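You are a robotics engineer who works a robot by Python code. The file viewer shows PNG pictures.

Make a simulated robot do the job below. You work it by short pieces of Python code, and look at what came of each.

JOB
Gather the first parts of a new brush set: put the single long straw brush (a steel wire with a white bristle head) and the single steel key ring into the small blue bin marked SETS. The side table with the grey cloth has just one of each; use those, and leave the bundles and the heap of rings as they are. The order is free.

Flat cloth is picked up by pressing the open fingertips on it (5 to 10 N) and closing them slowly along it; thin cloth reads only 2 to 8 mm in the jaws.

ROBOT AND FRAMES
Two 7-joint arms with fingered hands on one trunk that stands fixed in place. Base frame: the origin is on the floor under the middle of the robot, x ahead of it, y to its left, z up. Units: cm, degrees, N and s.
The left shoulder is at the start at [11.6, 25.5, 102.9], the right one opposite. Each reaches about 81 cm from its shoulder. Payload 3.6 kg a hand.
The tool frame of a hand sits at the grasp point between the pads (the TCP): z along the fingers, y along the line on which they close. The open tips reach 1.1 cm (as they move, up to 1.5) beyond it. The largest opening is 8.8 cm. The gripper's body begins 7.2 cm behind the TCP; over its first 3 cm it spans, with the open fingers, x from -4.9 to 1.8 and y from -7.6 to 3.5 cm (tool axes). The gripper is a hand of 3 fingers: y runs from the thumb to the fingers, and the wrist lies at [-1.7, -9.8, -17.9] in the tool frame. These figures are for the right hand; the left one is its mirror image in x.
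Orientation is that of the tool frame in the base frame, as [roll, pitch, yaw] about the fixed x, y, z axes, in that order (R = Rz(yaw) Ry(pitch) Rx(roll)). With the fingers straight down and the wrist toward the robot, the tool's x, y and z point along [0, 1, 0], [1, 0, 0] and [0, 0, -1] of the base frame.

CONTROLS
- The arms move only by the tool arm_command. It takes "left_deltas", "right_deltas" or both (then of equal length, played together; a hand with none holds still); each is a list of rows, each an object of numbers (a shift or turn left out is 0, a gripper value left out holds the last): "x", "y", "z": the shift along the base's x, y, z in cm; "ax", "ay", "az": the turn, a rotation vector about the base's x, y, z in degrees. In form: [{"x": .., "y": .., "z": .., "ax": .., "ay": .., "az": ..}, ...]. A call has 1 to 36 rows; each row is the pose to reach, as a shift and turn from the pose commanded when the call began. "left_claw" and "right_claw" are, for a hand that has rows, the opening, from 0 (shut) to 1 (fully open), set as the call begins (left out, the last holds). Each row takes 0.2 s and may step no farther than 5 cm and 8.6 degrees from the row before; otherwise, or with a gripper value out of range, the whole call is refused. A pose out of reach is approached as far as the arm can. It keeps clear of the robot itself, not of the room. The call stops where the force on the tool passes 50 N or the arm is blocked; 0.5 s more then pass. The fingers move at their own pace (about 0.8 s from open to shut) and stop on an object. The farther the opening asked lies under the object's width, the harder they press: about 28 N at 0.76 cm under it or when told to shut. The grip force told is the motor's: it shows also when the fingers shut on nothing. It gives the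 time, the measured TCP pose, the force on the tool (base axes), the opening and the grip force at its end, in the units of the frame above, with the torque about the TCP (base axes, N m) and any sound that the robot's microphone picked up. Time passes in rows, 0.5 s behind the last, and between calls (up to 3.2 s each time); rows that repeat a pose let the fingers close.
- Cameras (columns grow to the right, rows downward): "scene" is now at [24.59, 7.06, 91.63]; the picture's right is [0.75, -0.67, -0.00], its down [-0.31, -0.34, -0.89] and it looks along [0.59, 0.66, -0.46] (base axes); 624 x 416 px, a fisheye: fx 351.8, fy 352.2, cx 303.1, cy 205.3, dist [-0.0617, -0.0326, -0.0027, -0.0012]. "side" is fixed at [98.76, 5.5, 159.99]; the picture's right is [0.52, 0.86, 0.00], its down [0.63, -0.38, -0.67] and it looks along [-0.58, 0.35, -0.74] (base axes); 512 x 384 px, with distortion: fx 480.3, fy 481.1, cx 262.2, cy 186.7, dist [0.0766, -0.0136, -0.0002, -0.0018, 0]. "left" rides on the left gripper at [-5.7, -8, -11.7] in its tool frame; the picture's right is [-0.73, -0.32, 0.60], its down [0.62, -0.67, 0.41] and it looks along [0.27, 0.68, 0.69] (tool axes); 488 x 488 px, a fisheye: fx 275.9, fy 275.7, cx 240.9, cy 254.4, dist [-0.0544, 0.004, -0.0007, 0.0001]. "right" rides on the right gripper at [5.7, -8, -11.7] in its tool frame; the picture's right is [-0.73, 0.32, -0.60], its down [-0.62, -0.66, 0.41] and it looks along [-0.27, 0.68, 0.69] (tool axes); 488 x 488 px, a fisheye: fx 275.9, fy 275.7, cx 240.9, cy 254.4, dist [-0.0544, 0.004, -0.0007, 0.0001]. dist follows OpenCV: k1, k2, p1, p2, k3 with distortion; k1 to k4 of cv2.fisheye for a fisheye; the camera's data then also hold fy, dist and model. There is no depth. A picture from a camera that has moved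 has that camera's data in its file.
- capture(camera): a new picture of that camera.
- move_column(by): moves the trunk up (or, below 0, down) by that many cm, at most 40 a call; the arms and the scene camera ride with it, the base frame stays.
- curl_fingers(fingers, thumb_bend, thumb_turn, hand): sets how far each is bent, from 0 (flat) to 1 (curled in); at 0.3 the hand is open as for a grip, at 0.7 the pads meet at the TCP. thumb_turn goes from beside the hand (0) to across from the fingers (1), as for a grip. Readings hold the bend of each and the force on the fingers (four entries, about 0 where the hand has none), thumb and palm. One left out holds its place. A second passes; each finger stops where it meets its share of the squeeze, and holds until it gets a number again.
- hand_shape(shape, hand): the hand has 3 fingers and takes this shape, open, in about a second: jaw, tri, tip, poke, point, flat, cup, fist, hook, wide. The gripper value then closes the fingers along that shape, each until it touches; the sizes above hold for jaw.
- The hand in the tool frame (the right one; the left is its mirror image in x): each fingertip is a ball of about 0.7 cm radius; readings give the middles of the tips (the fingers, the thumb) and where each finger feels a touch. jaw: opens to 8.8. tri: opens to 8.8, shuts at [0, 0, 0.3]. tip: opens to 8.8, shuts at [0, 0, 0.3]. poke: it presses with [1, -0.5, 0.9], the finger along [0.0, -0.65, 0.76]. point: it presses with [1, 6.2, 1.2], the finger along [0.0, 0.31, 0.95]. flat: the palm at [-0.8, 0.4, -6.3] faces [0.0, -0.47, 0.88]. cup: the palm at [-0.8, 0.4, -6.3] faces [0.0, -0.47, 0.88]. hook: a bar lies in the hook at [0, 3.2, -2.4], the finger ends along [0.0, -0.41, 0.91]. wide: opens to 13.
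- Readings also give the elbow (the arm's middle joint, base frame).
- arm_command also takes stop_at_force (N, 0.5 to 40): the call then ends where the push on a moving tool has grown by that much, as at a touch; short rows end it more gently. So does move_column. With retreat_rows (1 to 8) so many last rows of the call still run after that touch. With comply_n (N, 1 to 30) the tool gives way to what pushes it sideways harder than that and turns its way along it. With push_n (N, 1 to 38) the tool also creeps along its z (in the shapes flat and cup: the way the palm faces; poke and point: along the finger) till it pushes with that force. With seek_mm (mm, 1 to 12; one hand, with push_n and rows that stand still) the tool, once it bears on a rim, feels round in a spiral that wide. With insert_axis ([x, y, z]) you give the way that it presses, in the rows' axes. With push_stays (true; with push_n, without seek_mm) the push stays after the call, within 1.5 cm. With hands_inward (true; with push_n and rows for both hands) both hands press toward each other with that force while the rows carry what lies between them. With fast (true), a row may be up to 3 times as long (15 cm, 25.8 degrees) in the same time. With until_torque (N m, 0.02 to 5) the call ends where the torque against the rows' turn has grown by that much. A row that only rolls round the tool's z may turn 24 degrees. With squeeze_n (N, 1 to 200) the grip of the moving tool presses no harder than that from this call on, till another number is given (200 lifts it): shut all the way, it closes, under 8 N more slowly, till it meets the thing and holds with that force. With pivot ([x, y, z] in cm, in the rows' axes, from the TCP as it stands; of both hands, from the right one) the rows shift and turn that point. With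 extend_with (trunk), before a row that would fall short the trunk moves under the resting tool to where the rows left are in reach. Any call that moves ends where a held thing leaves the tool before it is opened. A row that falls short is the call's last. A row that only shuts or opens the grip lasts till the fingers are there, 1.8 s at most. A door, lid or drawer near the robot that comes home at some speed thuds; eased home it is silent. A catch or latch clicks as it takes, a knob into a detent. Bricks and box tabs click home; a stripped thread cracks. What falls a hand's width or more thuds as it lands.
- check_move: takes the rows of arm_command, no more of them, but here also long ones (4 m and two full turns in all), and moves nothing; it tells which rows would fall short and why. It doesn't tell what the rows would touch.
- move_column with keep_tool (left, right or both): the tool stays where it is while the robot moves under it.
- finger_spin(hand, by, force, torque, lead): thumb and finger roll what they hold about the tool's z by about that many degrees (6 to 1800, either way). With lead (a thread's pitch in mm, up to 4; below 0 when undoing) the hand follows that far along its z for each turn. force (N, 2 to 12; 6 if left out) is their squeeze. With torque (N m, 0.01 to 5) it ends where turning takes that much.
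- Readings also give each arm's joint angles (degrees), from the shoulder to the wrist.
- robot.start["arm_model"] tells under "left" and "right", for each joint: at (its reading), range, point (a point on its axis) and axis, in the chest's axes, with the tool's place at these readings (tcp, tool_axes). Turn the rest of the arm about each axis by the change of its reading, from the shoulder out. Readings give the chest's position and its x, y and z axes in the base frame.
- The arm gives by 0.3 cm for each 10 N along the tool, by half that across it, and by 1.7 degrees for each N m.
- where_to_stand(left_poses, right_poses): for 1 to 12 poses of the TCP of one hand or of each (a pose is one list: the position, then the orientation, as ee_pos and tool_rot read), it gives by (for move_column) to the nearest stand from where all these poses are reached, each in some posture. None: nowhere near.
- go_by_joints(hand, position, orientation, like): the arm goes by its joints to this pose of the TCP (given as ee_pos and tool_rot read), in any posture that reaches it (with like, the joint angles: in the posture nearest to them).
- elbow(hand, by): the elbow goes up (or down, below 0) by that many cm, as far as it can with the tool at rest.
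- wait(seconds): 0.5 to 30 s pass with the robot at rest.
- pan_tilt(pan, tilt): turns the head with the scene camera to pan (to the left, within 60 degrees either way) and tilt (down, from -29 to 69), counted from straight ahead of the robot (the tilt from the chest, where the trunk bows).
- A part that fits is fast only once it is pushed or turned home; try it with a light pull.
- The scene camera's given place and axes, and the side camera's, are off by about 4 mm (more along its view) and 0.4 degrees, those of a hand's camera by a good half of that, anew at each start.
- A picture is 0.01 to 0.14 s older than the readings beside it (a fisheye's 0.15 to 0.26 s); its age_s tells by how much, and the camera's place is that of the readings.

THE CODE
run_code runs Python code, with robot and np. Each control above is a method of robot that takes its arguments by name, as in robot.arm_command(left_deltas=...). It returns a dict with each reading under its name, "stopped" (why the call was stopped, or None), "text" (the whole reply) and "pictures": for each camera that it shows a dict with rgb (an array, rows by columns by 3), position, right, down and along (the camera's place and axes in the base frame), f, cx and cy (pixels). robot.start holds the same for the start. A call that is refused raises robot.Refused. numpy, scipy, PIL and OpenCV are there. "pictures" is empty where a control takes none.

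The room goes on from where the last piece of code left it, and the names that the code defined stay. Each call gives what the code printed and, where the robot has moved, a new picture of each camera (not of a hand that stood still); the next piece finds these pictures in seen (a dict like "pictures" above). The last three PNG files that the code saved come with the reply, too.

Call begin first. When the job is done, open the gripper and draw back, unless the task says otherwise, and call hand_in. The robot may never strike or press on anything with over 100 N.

Request:
begin()

```text
The code runs in /workdir/runs/start0.
time_s: 0.0
left_ee_pos: [30.66, 47.57, 106.92]
left_tool_rot: [-179.9, 0.1, 90.1]
left_contact_force: [0.5, 0.7, -0.1]
left_moment: [0.03, -0.01, -0.02]
left_finger_gap: 8.76
left_grip_force: 0.1
left_shape: jaw
left_bend: [0.3, 0.3, 0.97]
left_finger forces: [0.0, 0.1, 0.0, 0.0, 0.1, 0.1]
left_fingertips: [[-0.99, 5.14, 0.29], [1.01, 5.12, 0.35], [0.01, -5.08, 0.12]]
left_joint angles: [-21.3, 76.7, 101.8, 123.6, 103.2, -115.6, 22.9]
left_elbow: [8.43, 56.68, 99.55]
right_ee_pos: [49.14, 5.11, 112.91]
right_tool_rot: [-179.8, 0.2, 90.1]
right_contact_force: [-0.6, 0.5, 0.8]
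right_moment: [0.03, -0.02, 0.03]
right_finger_gap: 8.79
right_grip_force: 0.0
right_shape: jaw
right_bend: [0.3, 0.3, 0.97]
right_finger forces: [0.1, 0.1, 0.1, 0.1, 0.0, 0.1]
right_fingertips: [[0.94, 5.21, 0.32], [-1.0, 5.13, 0.39], [-0.04, -5.13, 0.15]]
right_joint angles: [129.0, -1.6, -62.4, 83.7, 72.7, -115.5, 78.2]
right_elbow: [39.47, -22.08, 116.86]
trunk travel left (down, up): [-17.5, 58.2]
chest position: [10.01, 0.16, 103.34]
chest axes: [[0.967, 0.0, -0.2549], [-0.0004, 1.0, -0.0016], [0.2549, 0.0016, 0.967]]
head pan, tilt: [48.2, 27.1]
at 0 s; pictures: scene, right, left, side
```

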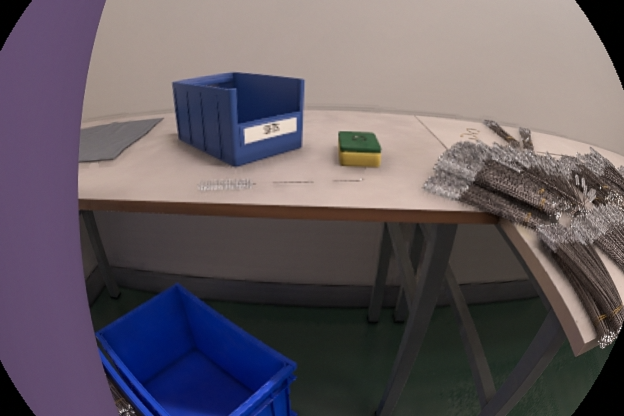

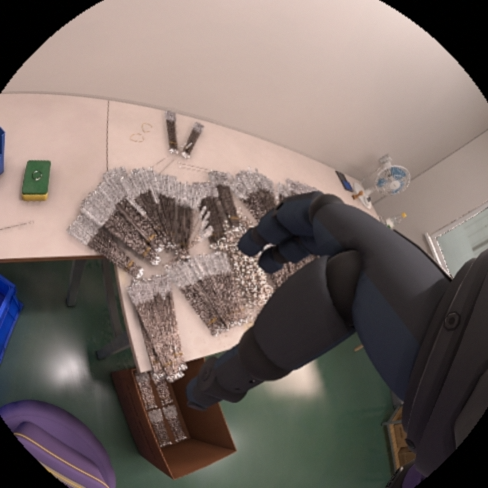

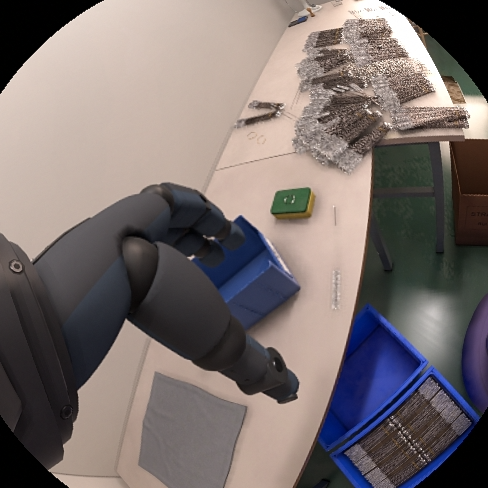

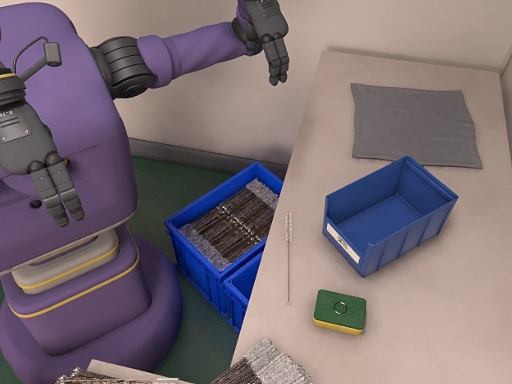

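```python
import cv2, json
from PIL import Image
from scipy.spatial.transform import Rotation as Rot
S=robot.start
print(S.keys())
for k,v in S['pictures'].items():
    print(k,{a:(b if a!='rgb' else b.shape) for a,b in v.items()})
print(S['arm_model'])
def crop(p,x0,y0,x1,y1,s,name):
    im=Image.fromarray(p['rgb'][y0:y1,x0:x1]).resize(((x1-x0)*s,(y1-y0)*s),Image.BICUBIC); im.save(name)
P0=S['pictures']
crop(P0['side'],240,130,480,370,4,'a.png')
crop(P0['scene'],160,50,420,220,4,'b.png')
crop(P0['left'],190,160,390,360,5,'c.png')
```

```text
dict_keys(['stopped', 'text', 'time_s', 'left_ee_pos', 'left_tool_rot', 'left_contact_force', 'left_moment', 'left_finger_gap', 'left_grip_force', 'left_shape', 'left_bend', 'left_finger forces', 'left_fingertips', 'left_joint angles', 'left_elbow', 'right_ee_pos', 'right_tool_rot', 'right_contact_force', 'right_moment', 'right_finger_gap', 'right_grip_force', 'right_shape', 'right_bend', 'right_finger forces', 'right_fingertips', 'right_joint angles', 'right_elbow', 'trunk travel left (down, up)', 'chest position', 'chest axes', 'head pan, tilt', 'pictures', 'arm_model'])
scene {'position': array([24.59,  7.06, 91.63]), 'right': array([ 0.7455, -0.6665, -0.0015]), 'down': array([-0.3072, -0.3416, -0.8882]), 'along': array([ 0.5915,  0.6626, -0.4594]), 'f': 351.8, 'cx': 303.1, 'cy': 205.3, 'fy': 352.2, 'dist': array([-0.0617, -0.0326, -0.0027, -0.0012]), 'model': 'fisheye', 'age_s': 0.17, 'rgb': (416, 624, 3)}
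right {'position': array([ 41.02,  10.8 , 124.62]), 'right': array([ 0.3202, -0.7332,  0.5999]), 'down': array([-0.6644, -0.6252, -0.4096]), 'along': array([ 0.6753, -0.2674, -0.6874]), 'f': 275.9, 'cx': 240.9, 'cy': 254.4, 'fy': 275.7, 'dist': array([-0.0544,  0.004 , -0.0007,  0.0001]), 'model': 'fisheye', 'age_s': 0.194, 'rgb': (488, 488, 3)}
left {'position': array([ 22.68,  41.99, 118.41]), 'right': array([-0.3195, -0.7355, -0.5976]), 'down': array([-0.6653,  0.6231, -0.4112]), 'along': array([ 0.6747,  0.2662, -0.6884]), 'f': 275.9, 'cx': 240.9, 'cy': 254.4, 'fy': 275.7, 'dist': array([-0.0544,  0.004 , -0.0007,  0.0001]), 'model': 'fisheye', 'age_s': 0.211, 'rgb': (488, 488, 3)}
side {'position': array([ 98.76,   5.5 , 159.99]), 'right': array([0.5172, 0.8558, 0.    ]), 'down': array([ 0.6319, -0.3819, -0.6744]), 'along': array([-0.5772,  0.3488, -0.7383]), 'f': 480.3, 'cx': 262.2, 'cy': 186.7, 'fy': 481.1, 'dist': array([ 0.0766, -0.0136, -0.0002, -0.0018,  0.    ]), 'model': 'radial', 'age_s': 0.074, 'rgb': (384, 512, 3)}
{'left': {'at': [-21.35, 76.73, 101.8, 123.56, 103.2, -115.57, 22.89], 'range': [[-66.0, 170.0], [-23.0, 147.0], [-147.0, 147.0], [2.0, 144.0], [-164.0, 164.0], [-115.0, 115.0], [-172.0, 172.0]], 'point': [[1.62, 18.5, 0.05], [1.61, 25.3, 0.06], [0.83, 34.41, -1.93], [-0.54, 56.33, -3.76], [1.11, 55.81, 5.75], [4.5, 48.91, 23.76], [8.83, 48.92, 20.37]], 'axis': [[0.0004, -1.0, -0.0015], [0.9327, 0.0009, -0.3608], [0.0832, -0.9736, 0.2126], [0.9847, 0.0476, -0.1675], [-0.1734, 0.3522, -0.9197], [-0.2396, -0.9209, -0.3074], [-0.7869, -0.0013, 0.6171]], 'slides': [False, False, False, False, False, False, False], 'tcp': [18.56, 47.26, 8.98], 'tool_axes': [[-0.0005, 1.0, 0.0015], [0.9664, 0.0001, 0.257], [0.257, 0.0015, -0.9664]]}, 'right': {'at':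 [128.98, -1.57, -62.38, 83.71, 72.66, -115.48, 78.19], 'range': [[-66.0, 170.0], [-23.0, 147.0], [-147.0, 147.0], [2.0, 144.0], [-164.0, 164.0], [-115.0, 115.0], [-172.0, 172.0]], 'point': [[1.63, -18.82, 0.0], [1.63, -25.62, -0.01], [8.89, -25.37, 5.9], [24.9, -22.21, 20.7], [25.17, -14.28, 26.22], [20.76, 3.01, 34.3], [25.09, 3.02, 30.9]], 'axis': [[0.0004, -1.0, -0.0015], [0.6318, 0.0014, -0.7752], [0.7749, 0.0267, 0.6316], [-0.5498, -0.4647, 0.6942], [-0.2252, 0.8827, 0.4125], [0.604, -0.2057, 0.77], [0.787, 0.0018, -0.6169]], 'slides': [False, False, False, False, False, False, False], 'tcp': [34.81, 4.72, 19.53], 'tool_axes': [[-0.0008, 1.0, 0.0019], [0.9663, 0.0003, 0.2573], [0.2573, 0.002, -0.9663]]}}
at 0 s; pictures: a.png, b.png, c.png
```

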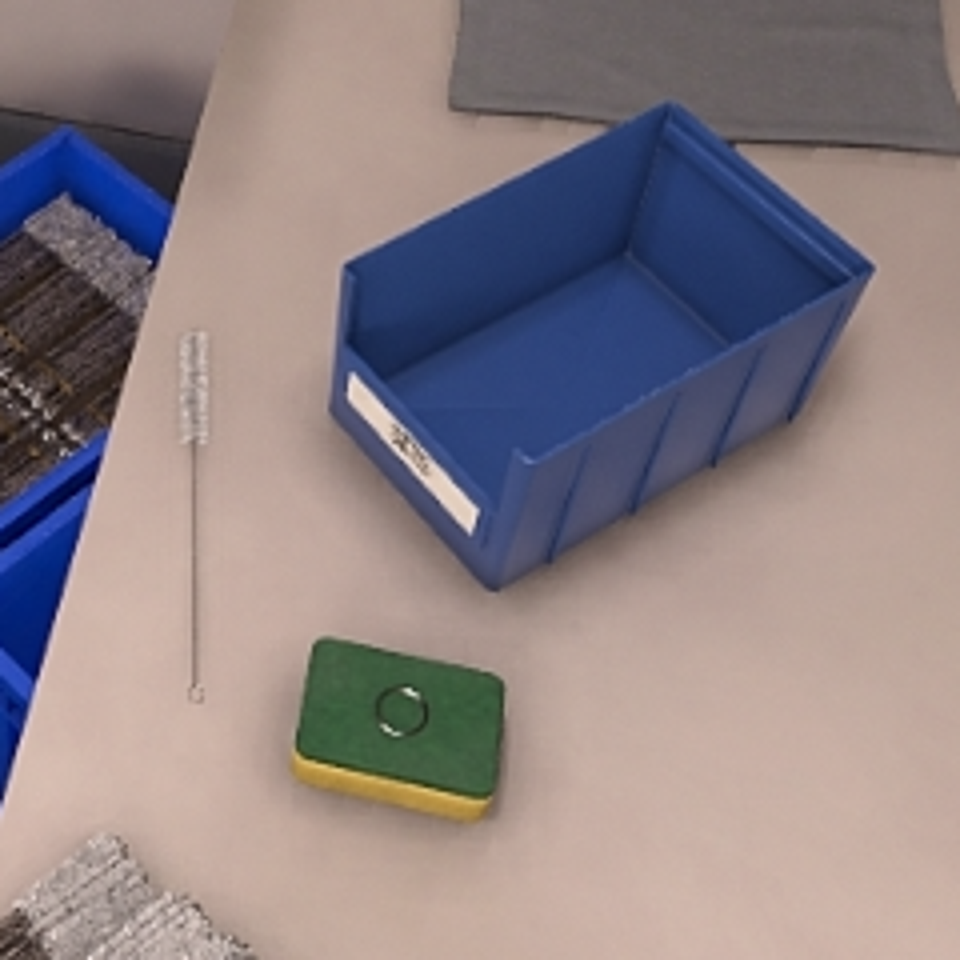

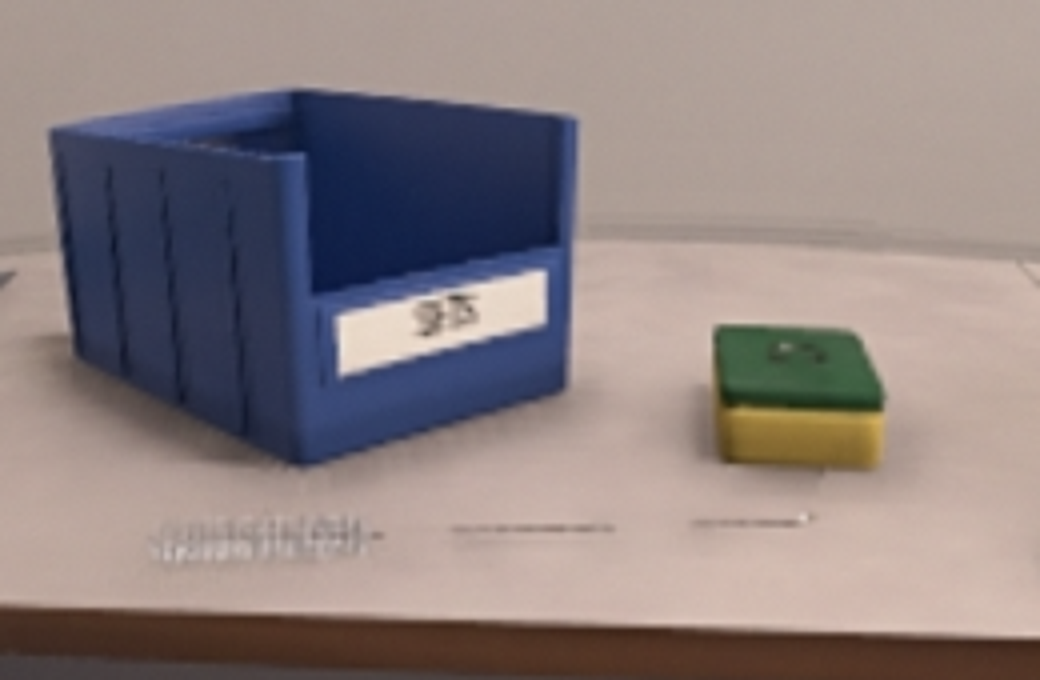

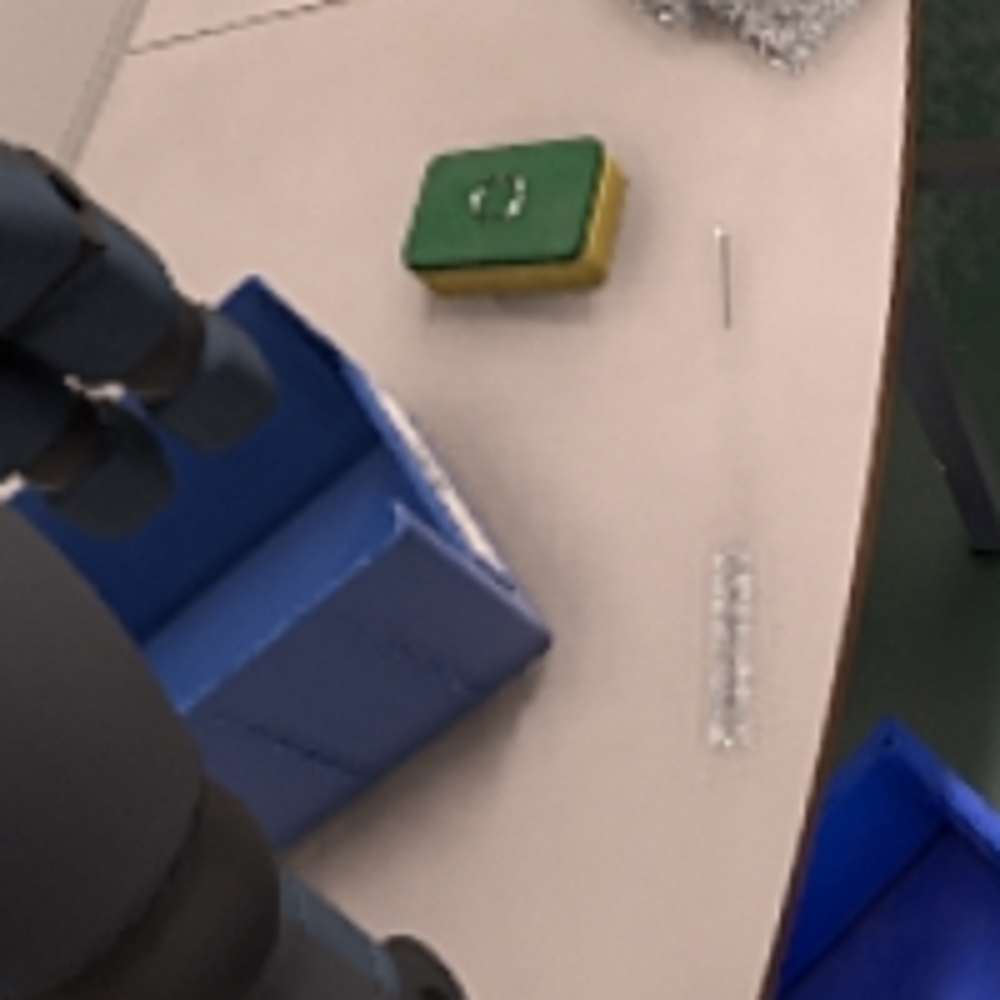

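```python
def K(p): return np.array([[p['f'],0,p['cx']],[0,p['fy'],p['cy']],[0,0,1.]])
def Rc(p): return np.array([p['right'],p['down'],p['along']]).T
def ray(p,u,v):
    pt=np.array([[[u,v]]],float)
    if p['model']=='fisheye':
        x=(u-p['cx'])/p['f']; y=(v-p['cy'])/p['fy']; rd=np.hypot(x,y); th=rd; k=p['dist']
        for _ in range(30):
            f=th*(1+k[0]*th**2+k[1]*th**4+k[2]*th**6+k[3]*th**8)-rd
            df=1+3*k[0]*th**2+5*k[1]*th**4+7*k[2]*th**6+9*k[3]*th**8
            th-=f/df
        d=np.array([x/rd*np.sin(th),y/rd*np.sin(th),np.cos(th)])
    else:
        n=cv2.undistortPoints(pt,K(p),np.array(p['dist']))[0,0]; d=np.array([n[0],n[1],1.])
    d=Rc(p)@d
    return np.array(p['position'],float),d/np.linalg.norm(d)
def proj(p,X):
    X=np.atleast_2d(np.array(X,float)); c=(X-p['position'])@Rc(p)
    if p['model']=='fisheye':
        r=np.hypot(c[:,0],c[:,1]); th=np.arctan2(r,c[:,2]); k=p['dist']
        rd=th*(1+k[0]*th**2+k[1]*th**4+k[2]*th**6+k[3]*th**8)
        return np.stack([p['cx']+p['f']*rd*c[:,0]/r,p['cy']+p['fy']*rd*c[:,1]/r],1)
    return cv2.projectPoints(c,np.zeros(3),np.zeros(3),K(p),np.array(p['dist']))[0][:,0]
def tri(obs):
    A=np.zeros((3,3));b=np.zeros(3);rs=[]
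    for p,u,v in obs:
        o,d=ray(p,u,v); M=np.eye(3)-np.outer(d,d);A+=M;b+=M@o;rs.append((o,d))
    X=np.linalg.solve(A,b)
    return X.round(2),[round(float(np.linalg.norm(np.cross(X-o,d))),2) for o,d in rs]
def onz(p,u,v,z):
    o,d=ray(p,u,v); return (o+d*(z-o[2])/d[2]).round(2)
sd=lambda x,y:(P0['side'],240+x/4-.5,130+y/4-.5)
sc=lambda x,y:(P0['scene'],160+x/4-.5,50+y/4-.5)
lf=lambda x,y:(P0['left'],190+x/5-.5,160+y/5-.5)
print('ring',tri([sd(402,711),sc(797,352),lf(498,197)]))
print('brush tip',tri([sd(195,332),sc(155,545),lf(728,748)]))
print('brush head base',tri([sd(195,443),sc(368,535),lf(733,552)]))
print('brush loop',tri([sd(196,694),sc(805,519),lf(720,233)]))
print('bin FL bottom',tri([sd(331,412),sc(303,463),lf(550,645)]))
print('bin FR bottom',tri([sd(494,590),sc(568,390)]))
print('bin FL top',tri([sd(345,266),sc(295,155),lf(402,512)]))
print('bin FR top',tri([sd(522,458),sc(574,118),lf(255,278)]))
print('bin BL top',tri([sd(670,101),sc(52,130)]))
print('bin BR top',tri([sd(875,267),sc(295,90)]))
```

```text
ring (array([67.71, 41.99, 75.84]), [0.23, 0.22, 0.33])
brush tip (array([41.52, 47.53, 73.36]), [0.38, 0.36, 0.38])
brush head base (array([47.78, 43.44, 73.07]), [0.32, 0.15, 0.39])
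brush loop (array([60.48, 35.33, 72.56]), [0.43, 0.17, 0.53])
bin FL bottom (array([49.83, 51.27, 72.89]), [0.32, 0.23, 0.39])
bin FR bottom (array([63.5 , 51.32, 72.8 ]), [0.23, 0.23])
bin FL top (array([49.75, 50.69, 85.13]), [0.39, 0.48, 0.26])
bin FR top (array([63.53, 51.06, 84.95]), [0.28, 0.3, 0.39])
bin BL top (array([49.07, 73.24, 85.12]), [0.33, 0.33])
bin BR top (array([63.59, 73.66, 85.11]), [0.29, 0.29])
at 0 s; pictures: none, as the robot has not moved
```

```python
state={'r':S}
def cur(h='left'):
    r=state['r']; return np.array(r[h+'_ee_pos'],float),Rot.from_euler('xyz',r[h+'_tool_rot'],degrees=True)
def show(r,h='left'):
    print('stopped',r['stopped'],'t',r.get('time_s'))
    for k in ['ee_pos','tool_rot','contact_force','moment','finger_gap','grip_force','bend','finger forces','fingertips','joint angles','elbow']:
        if h+'_'+k in r: print(' ',k,r[h+'_'+k])
    ex=[k for k in r if k not in S]
    for k in ex: print('  *',k,r[k])
def rows_to(pos,R=None,h='left',step=2.5,astep=5,minn=1):
    p0,R0=cur(h)
    d=np.array(pos,float)-p0
    rv=np.zeros(3) if R is None else (R*R0.inv()).as_rotvec(degrees=True)
    n=int(max(minn,np.ceil(np.linalg.norm(d)/step),np.ceil(np.linalg.norm(rv)/astep)))
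    return [dict(zip(['x','y','z','ax','ay','az'],[float(a) for a in np.r_[d,rv]*(i+1)/n])) for i in range(n)]
def go(pos,R=None,h='left',claw=None,step=2.5,astep=5,hold=0,minn=1,quiet=False,**kw):
    rows=rows_to(pos,R,h,step,astep,minn); rows+= [rows[-1]]*hold
    a={h+'_deltas':rows}
    if claw is not None: a[h+'_claw']=claw
    r=robot.arm_command(**a,**kw); state['r']=r
    if not quiet: show(r,h)
    return r
def do(r,h='left',quiet=False):
    state['r']=r
    if not quiet: show(r,h)
    return r
def Rdown(yaw,tilt=0,side=0):
    # tilt about tool x, side about tool y
    return Rot.from_euler('xyz',[180,0,yaw],degrees=True)*Rot.from_euler('x',tilt,degrees=True)*Rot.from_euler('y',side,degrees=True)
print(Rdown(90).as_matrix().round(2))
print(robot.check_move(left_deltas=rows_to([46,42,95],Rdown(120)))['text'])
print(robot.where_to_stand(left_poses=[[46,44.5,73.7,180,0,147],[67.7,42,76,180,0,90],[67.7,42,76,180,0,140],[56,62,76,180,0,120],[56,60,76,180,0,180]])['text'])
```

```text
[[ 0.  1.  0.]
 [ 1. -0. -0.]
 [ 0.  0. -1.]]
every row is in reach
left fingertips at the last pose, as now bent (base frame): [[50.8, 43.6, 94.8], [49.8, 45.3, 94.8], [41.5, 39.4, 95.0]]
by: -10.0
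at 0 s; pictures: scene, side
```

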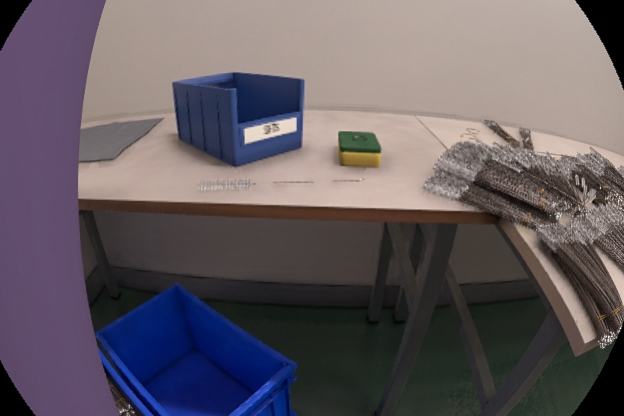

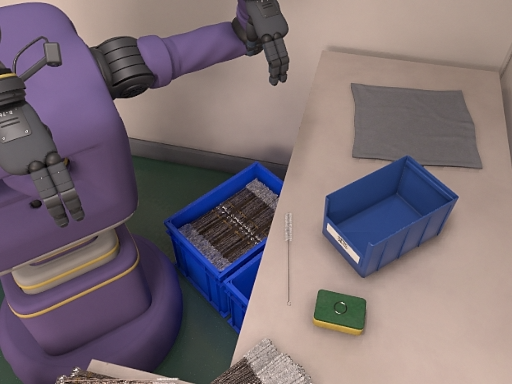

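```python
r=go([46,42,97],Rdown(120))
for ps in [[46,44.5,73.7,180,0,147],[67.7,42,76,180,0,90],[67.7,42,76,180,0,120],[67.7,42,76,180,0,140],[56,62,76,180,0,120],[56,60,76,180,0,180]]:
    print(ps,robot.where_to_stand(left_poses=[ps])['text'])
```

```text
stopped None t 2.7
  ee_pos [46.08, 41.92, 97.0]
  tool_rot [-180.0, -0.1, 119.7]
  contact_force [0.0, 0.3, -0.7]
  moment [-0.01, 0.01, -0.01]
  finger_gap 8.76
  grip_force 0.0
  bend [0.3, 0.3, 0.97]
  finger forces [0.0, 0.0, 0.1, 0.0, 0.0, 0.1]
  fingertips [[-0.99, 5.14, 0.29], [1.01, 5.12, 0.35], [0.01, -5.08, 0.12]]
  joint angles [-36.1, 93.6, 76.9, 130.6, 73.2, -96.6, 68.7]
  elbow [15.83, 56.19, 105.37]
  * left joints allow a turn about the tool's z of [220.0, -120.0]
[46, 44.5, 73.7, 180, 0, 147] by: 0.0
[67.7, 42, 76, 180, 0, 90] by: -10.0
[67.7, 42, 76, 180, 0, 120] by: -10.0
[67.7, 42, 76, 180, 0, 140] by: -10.0
[56, 62, 76, 180, 0, 120] by: -10.0
[56, 60, 76, 180, 0, 180] by: -10.0
at 3 s; pictures: scene, left, side
```

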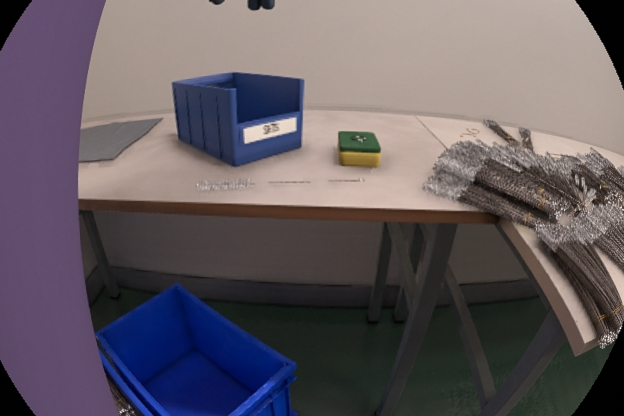

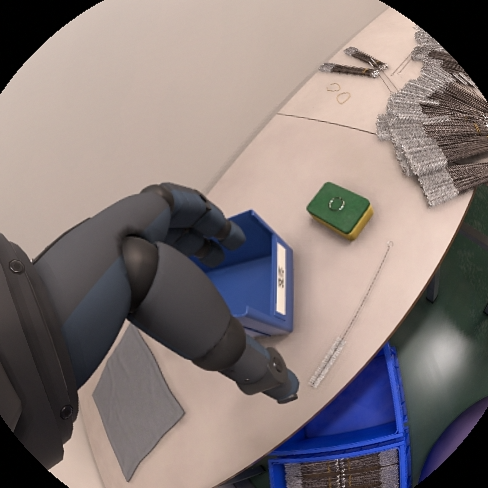

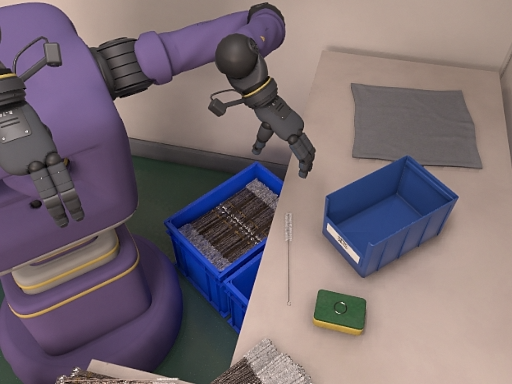

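```python
P1=dict(seen)
for pos,yaw,t in [([67.7,42,76],90,0),([67.7,42,76],120,0),([67.7,42,76],75,0),([56,62,76],120,0),([56,62,76],120,-20),([56,62,76],120,20),([56,60,76],180,0),([46,44.5,73.7],147,0)]:
    print(pos,yaw,t,robot.check_move(left_deltas=rows_to(pos,Rdown(yaw,t),step=5,astep=8))['text'])
crop(P1['left'],220,160,420,400,4,'a.png')
print(Rdown(120,20).as_matrix().round(2))
```

```text
[67.7, 42, 76] 90 0 every row is in reach
left fingertips at the last pose, as now bent (base frame): [[72.6, 41.0, 75.8], [72.6, 43.0, 75.8], [62.4, 42.0, 76.0]]
[67.7, 42, 76] 120 0 every row is in reach
left fingertips at the last pose, as now bent (base frame): [[72.4, 43.7, 75.8], [71.4, 45.4, 75.8], [63.1, 39.4, 76.0]]
[67.7, 42, 76] 75 0 every row is in reach
left fingertips at the last pose, as now bent (base frame): [[72.2, 39.7, 75.8], [72.7, 41.7, 75.8], [62.6, 43.3, 76.0]]
[56, 62, 76] 120 0 every row is in reach
left fingertips at the last pose, as now bent (base frame): [[60.7, 63.7, 75.8], [59.7, 65.4, 75.8], [51.4, 59.4, 76.0]]
[56, 62, 76] 120 -20 every row is in reach
left fingertips at the last pose, as now bent (base frame): [[60.5, 63.6, 77.6], [59.5, 65.3, 77.6], [51.7, 59.6, 74.3]]
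[56, 62, 76] 120 20 every row is in reach
left fingertips at the last pose, as now bent (base frame): [[60.4, 63.5, 74.1], [59.4, 65.2, 74.1], [51.6, 59.6, 77.8]]
[56, 60, 76] 180 0 every row is in reach
left fingertips at the last pose, as now bent (base frame): [[56.8, 65.1, 75.8], [54.8, 65.1, 75.8], [55.8, 54.9, 76.0]]
[46, 44.5, 73.7] 147 0 every row is in reach
left fingertips at the last pose, as now bent (base frame): [[49.4, 48.2, 73.5], [47.7, 49.3, 73.5], [43.1, 40.2, 73.7]]
[[-0.5   0.81 -0.3 ]
 [ 0.87  0.47 -0.17]
 [ 0.   -0.34 -0.94]]
at 3 s; pictures: scene, side, a.png
```

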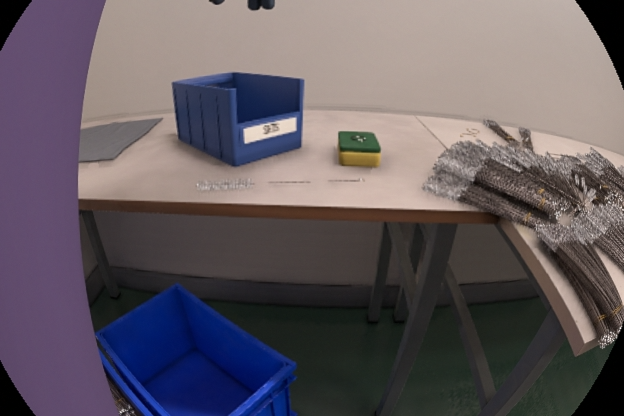

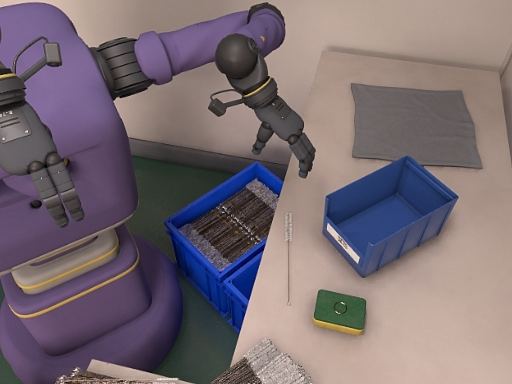

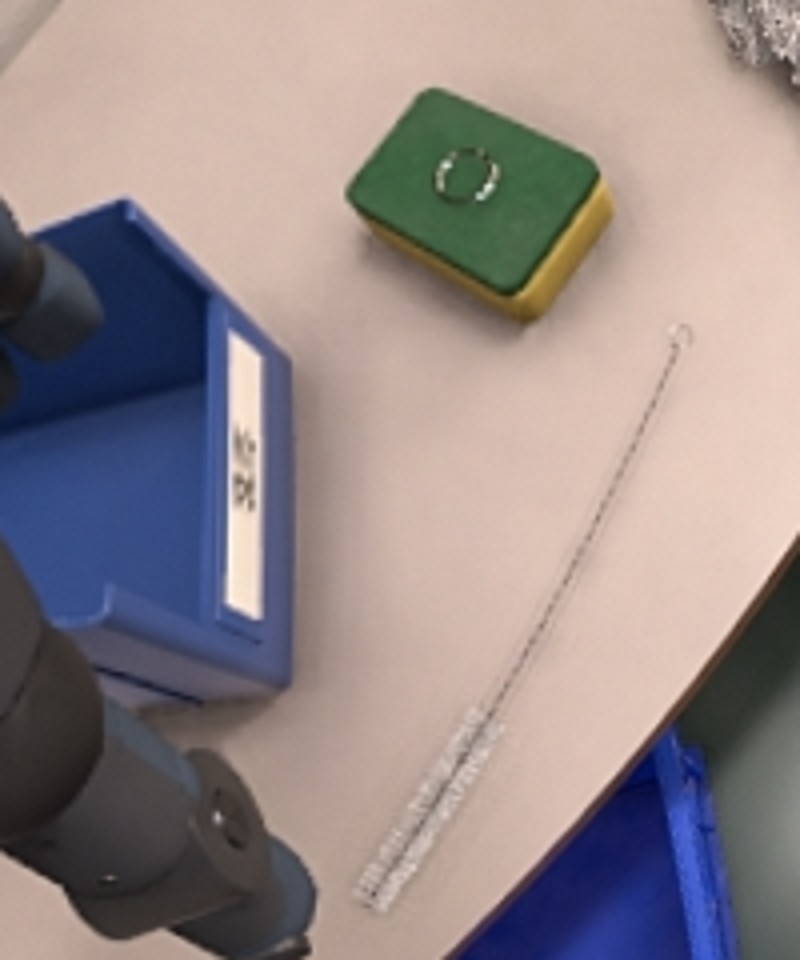

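```python
l1=lambda x,y:(P1['left'],220+x/4-.5,160+y/4-.5)
print('ring',tri([sd(402,711),sc(797,352),lf(498,197),l1(467,176)]),tri([lf(498,197),l1(467,176)]))
print('brush tip',tri([sd(195,332),sc(155,545),lf(728,748),l1(370,905)]),tri([lf(728,748),l1(370,905)]))
print('brush head base',tri([sd(195,443),sc(368,535),lf(733,552),l1(490,715)]),tri([lf(733,552),l1(490,715)]))
print('brush loop',tri([sd(196,694),sc(805,519),lf(720,233),l1(680,335)]),tri([lf(720,233),l1(680,335)]))
for uv in [(322,51),(500,72),(511,135),(232,365)]:
    print(uv,onz(P1['side'],*uv,72.6))
for uv in [(278,113),(210,190),(380,15)]:
    print(uv,onz(P1['left'],*uv,72.6))
```

```text
ring (array([67.76, 42.09, 75.88]), [0.33, 0.29, 0.22, 0.28]) (array([67.82, 42.31, 75.96]), [0.04, 0.04])
brush tip (array([41.6 , 47.61, 73.36]), [0.49, 0.36, 0.29, 0.26]) (array([41.8 , 47.95, 72.99]), [0.0, 0.0])
brush head base (array([47.91, 43.53, 73.08]), [0.47, 0.21, 0.25, 0.35]) (array([48.24, 43.81, 72.76]), [0.04, 0.04])
brush loop (array([60.6 , 35.43, 72.59]), [0.58, 0.23, 0.41, 0.33]) (array([61.2 , 35.72, 71.99]), [0.02, 0.02])
(322, 51) [-11.03  94.86  72.6 ]
(500, 72) [ 27.49 134.06  72.6 ]
(511, 135) [ 48.93 113.57  72.6 ]
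(232, 365) [65.29 19.3  72.6 ]
(278, 113) [106.97  54.69  72.6 ]
(210, 190) [87.29 75.25 72.6 ]
(380, 15) [158.63   3.48  72.6 ]
at 3 s; pictures: none, as the robot has not moved
```

```python
r=go([60.5,68,97],Rdown(120),hold=2)
Pa=robot.capture(camera='left')['pictures']['left']
r=go([60.5,56,97],Rdown(120),hold=2)
Pb=robot.capture(camera='left')['pictures']['left']
crop(Pa,220,220,488,488,4,'a.png');crop(Pb,180,180,448,448,4,'b.png')
```

```text
stopped None t 6.1
  ee_pos [60.39, 67.92, 96.93]
  tool_rot [-180.0, 0.2, 120.1]
  contact_force [-0.6, 0.2, -0.8]
  moment [-0.02, -0.06, -0.03]
  finger_gap 8.76
  grip_force 0.0
  bend [0.3, 0.3, 0.97]
  finger forces [0.0, 0.0, 0.0, 0.1, 0.1, 0.1]
  fingertips [[-0.99, 5.14, 0.29], [1.01, 5.12, 0.35], [0.01, -5.08, 0.12]]
  joint angles [-43.7, 112.3, 68.6, 52.2, 86.1, -66.8, 13.8]
  elbow [24.96, 53.28, 108.4]
  * left_mean force [0.32, 0.18, 0.21]
  * right_mean force [-0.02, 0.23, 0.12]
  * left joints allow a turn about the tool's z of [30.0, -70.0]
stopped None t 7.5
  ee_pos [60.46, 55.99, 97.14]
  tool_rot [-180.0, 0.2, 120.2]
  contact_force [0.4, -0.1, -0.7]
  moment [0.01, -0.01, 0.02]
  finger_gap 8.76
  grip_force 0.0
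  bend [0.3, 0.3, 0.97]
  finger forces [0.1, 0.1, 0.0, 0.0, 0.1, 0.1]
  fingertips [[-0.99, 5.14, 0.29], [1.01, 5.12, 0.35], [0.01, -5.08, 0.12]]
  joint angles [-36.4, 108.4, 64.8, 82.7, 76.3, -73.8, 40.6]
  elbow [22.46, 54.07, 108.38]
  * left_mean force [0.5, -0.88, -0.02]
  * right_mean force [-0.15, -0.28, -0.01]
  * left joints allow a turn about the tool's z of [80.0, -100.0]
at 8 s; pictures: scene, left, side, a.png, b.png
```

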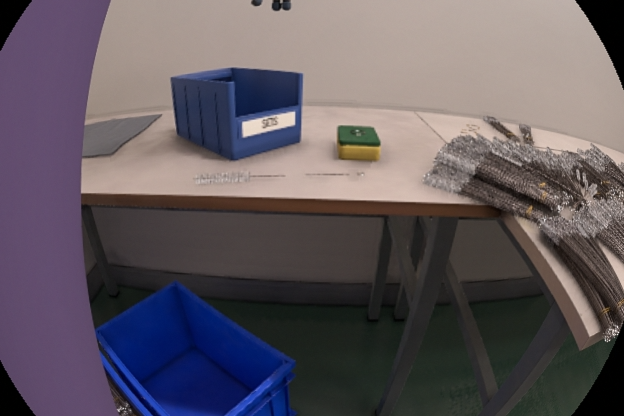

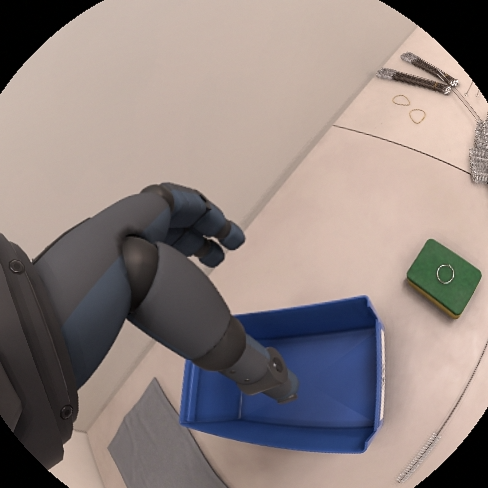

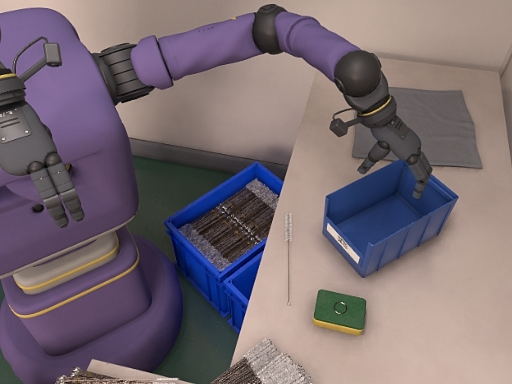

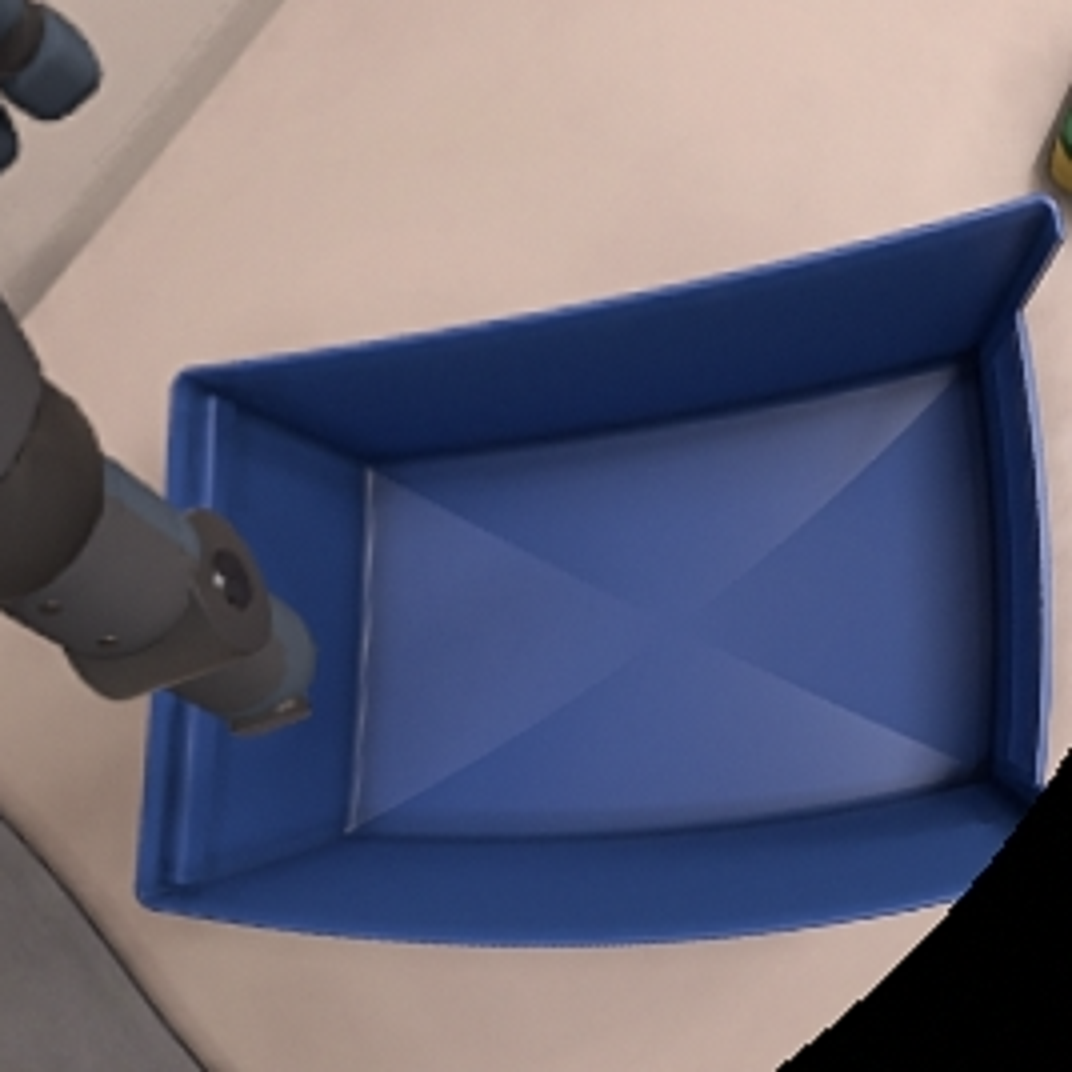

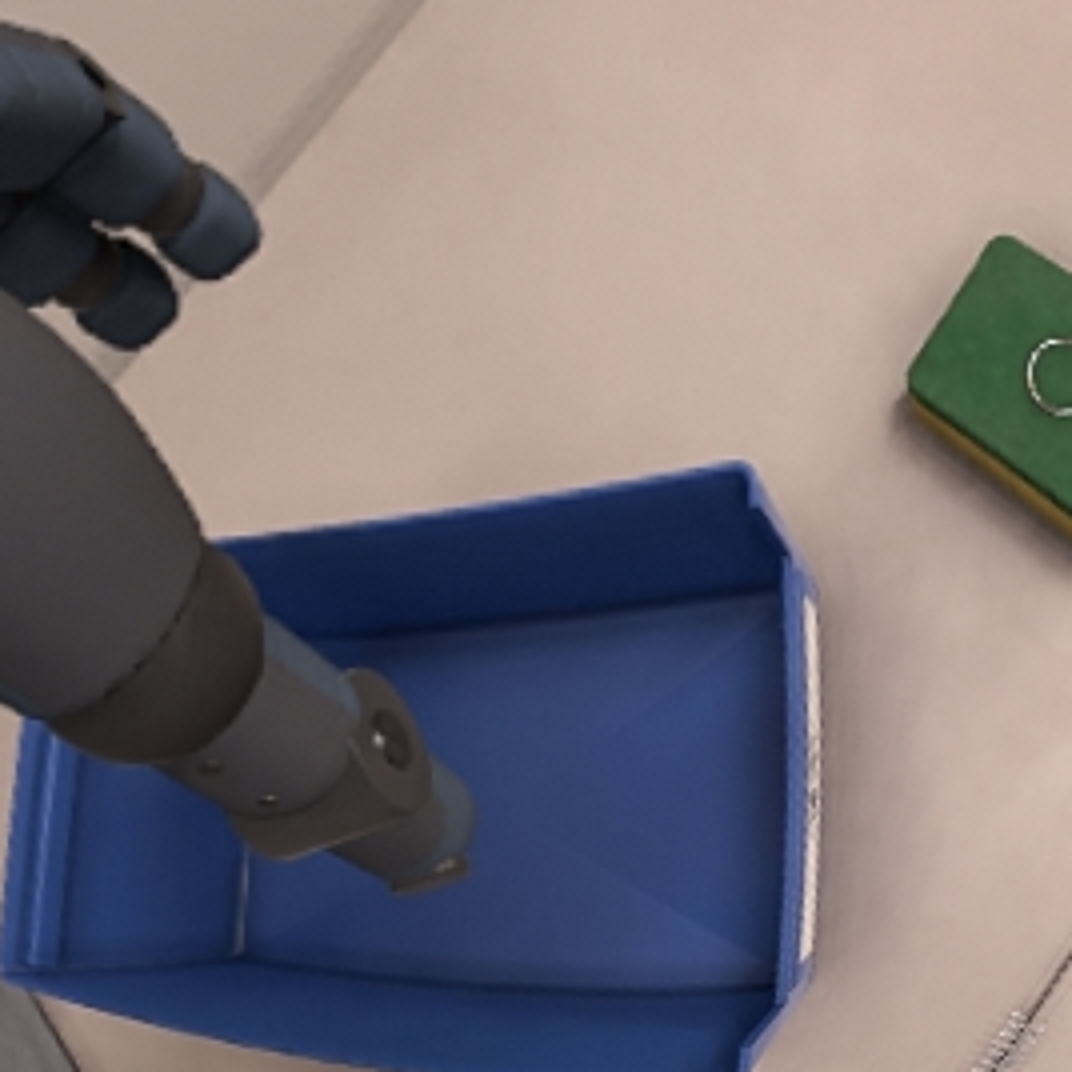

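```python
la=lambda x,y:(Pa,220+x/4-.5,220+y/4-.5)
lb=lambda x,y:(Pb,180+x/4-.5,180+y/4-.5)
print('BL floor',tri([la(345,835),lb(236,958)]))
print('BL top',tri([la(140,905),lb(2,975),sd(670,101)]),tri([la(140,905),lb(2,975)]))
print('FR top',tri([la(1048,198),lb(745,462),l1(127,200),lf(255,278)]))
for n,xy in [('BL',(345,835)),('BR',(365,462)),('FR',(978,352)),('FL',(995,778)),('c',(670,620))]:
    print(n,onz(*la(*xy),73.0))
for n,xy in [('BL',(140,905)),('BR',(178,372)),('FR',(1048,198)),('post',(1060,238)),('ledge',(215,400)),('ledge',(185,880))]:
    print(n,onz(*la(*xy),85.1))
print('ring',tri([lf(498,197),l1(467,176),(Pb,445.3,273.5)]))
crop(Pb,400,230,488,330,10,'a.png')
```

```text
BL floor (array([49.89, 74.47, 72.03]), [0.04, 0.04])
BL top (array([49.77, 72.93, 86.13]), [0.53, 0.36, 0.49]) (array([49.39, 74.79, 84.14]), [0.11, 0.11])
FR top (array([64.47, 51.86, 84.46]), [0.02, 0.12, 0.15, 0.26])
BL [50.02 74.06 73.  ]
BR [63.62 74.29 73.  ]
FR [63.94 52.23 73.  ]
FL [50.33 51.9  73.  ]
c [57.24 63.34 73.  ]
BL [49.56 74.19 85.1 ]
BR [63.93 74.52 85.1 ]
FR [64.25 52.08 85.1 ]
post [63.31 51.99 85.1 ]
ledge [63.06 73.33 85.1 ]
ledge [50.49 73.   85.1 ]
ring (array([68.25, 42.47, 75.47]), [0.18, 0.01, 0.17])
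at 8 s; pictures: a.png
```

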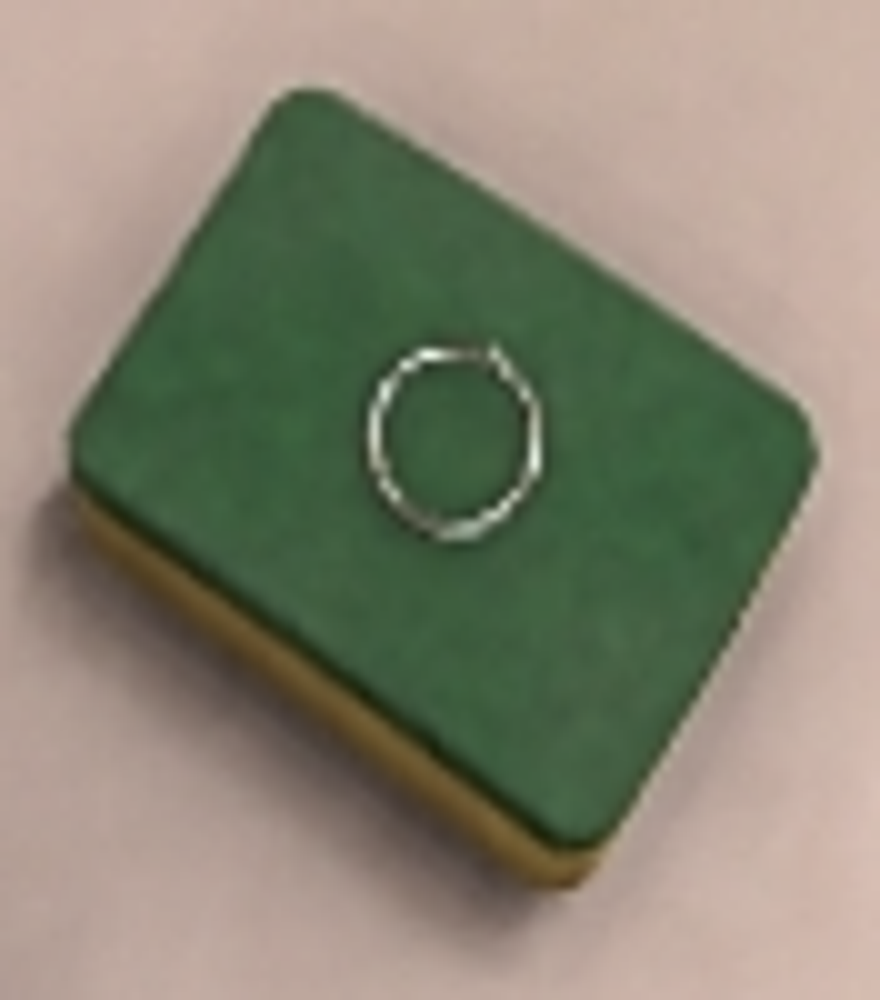

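```python
r=go([47,40,94],Rdown(147),quiet=True)
r=go([46,39,84],Rdown(147),quiet=True)
def claw(v,h='left',n=3,quiet=True,**kw):
    r=robot.arm_command(**{h+'_deltas':[{'x':0}]*n,h+'_claw':v},**kw); state['r']=r
    if not quiet: show(r,h)
    return r
pics={}
for v in [0.7,0.5,0.4,0.3,0.2,0.1,0.0]:
    r=claw(v)
    print(v,r['left_finger_gap'],r['left_fingertips'],r['left_bend'],r['left_grip_force'])
    pics[v]=r['pictures']
print(r['left_ee_pos'],pics[0.0].keys())
```

```text
0.7 6.02 [[-0.97, 3.81, 0.4], [0.98, 3.78, 0.38], [0.07, -3.77, 0.2]] [0.42, 0.43, 0.99] 0.1
0.5 4.27 [[-0.98, 2.91, 0.33], [0.94, 2.96, 0.29], [-0.03, -2.94, 0.2]] [0.51, 0.5, 1.0] 0.1
0.4 3.33 [[-1.01, 2.52, 0.44], [1.09, 2.46, 0.4], [-0.04, -2.62, 0.34]] [0.54, 0.56, 1.0] 0.1
0.3 2.49 [[-1.03, 2.0, 0.31], [0.97, 2.08, 0.36], [-0.06, -2.02, 0.38]] [0.58, 0.6, 1.0] 0.0
0.2 1.65 [[-0.96, 1.62, 0.31], [1.09, 1.6, 0.45], [0.01, -1.71, 0.32]] [0.62, 0.63, 1.0] 0.1
0.1 0.75 [[-1.0, 1.14, 0.33], [0.99, 1.12, 0.42], [0.02, -1.17, 0.27]] [0.66, 0.67, 1.0] 0.0
0.0 0.01 [[-1.05, 0.09, 0.21], [0.96, 0.11, 0.23], [-0.06, -0.07, 0.2]] [0.73, 0.72, 1.0] 27.8
[46.13, 38.94, 84.1] dict_keys([])
at 20 s; pictures: scene, left, side
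```

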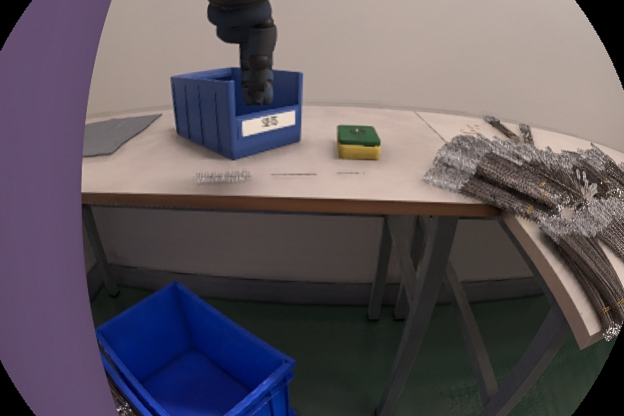

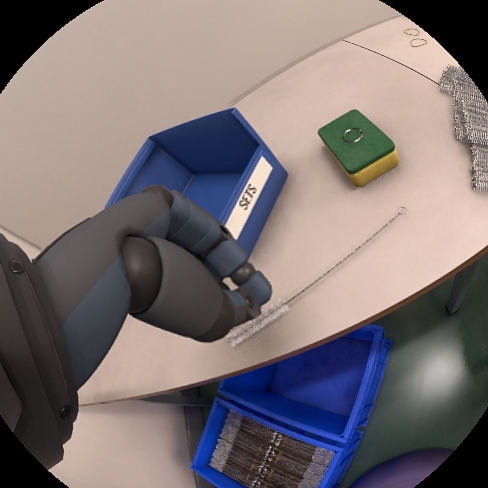

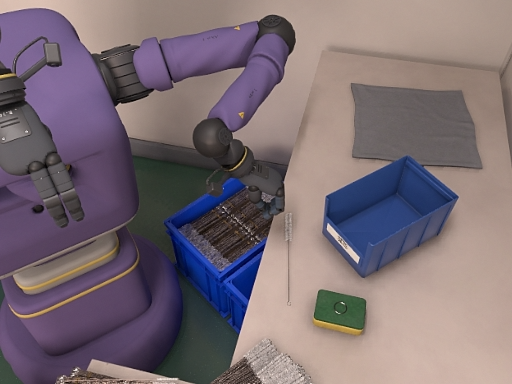

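```python
r=claw(0.4,n=4)
P2=robot.capture(camera='left')['pictures']['left']
crop(P2,200,180,430,380,5,'a.png')
crop(Pb,380,330,488,488,7,'b.png')
```

```text
at 22 s; pictures: scene, left, side, a.png, b.png
```

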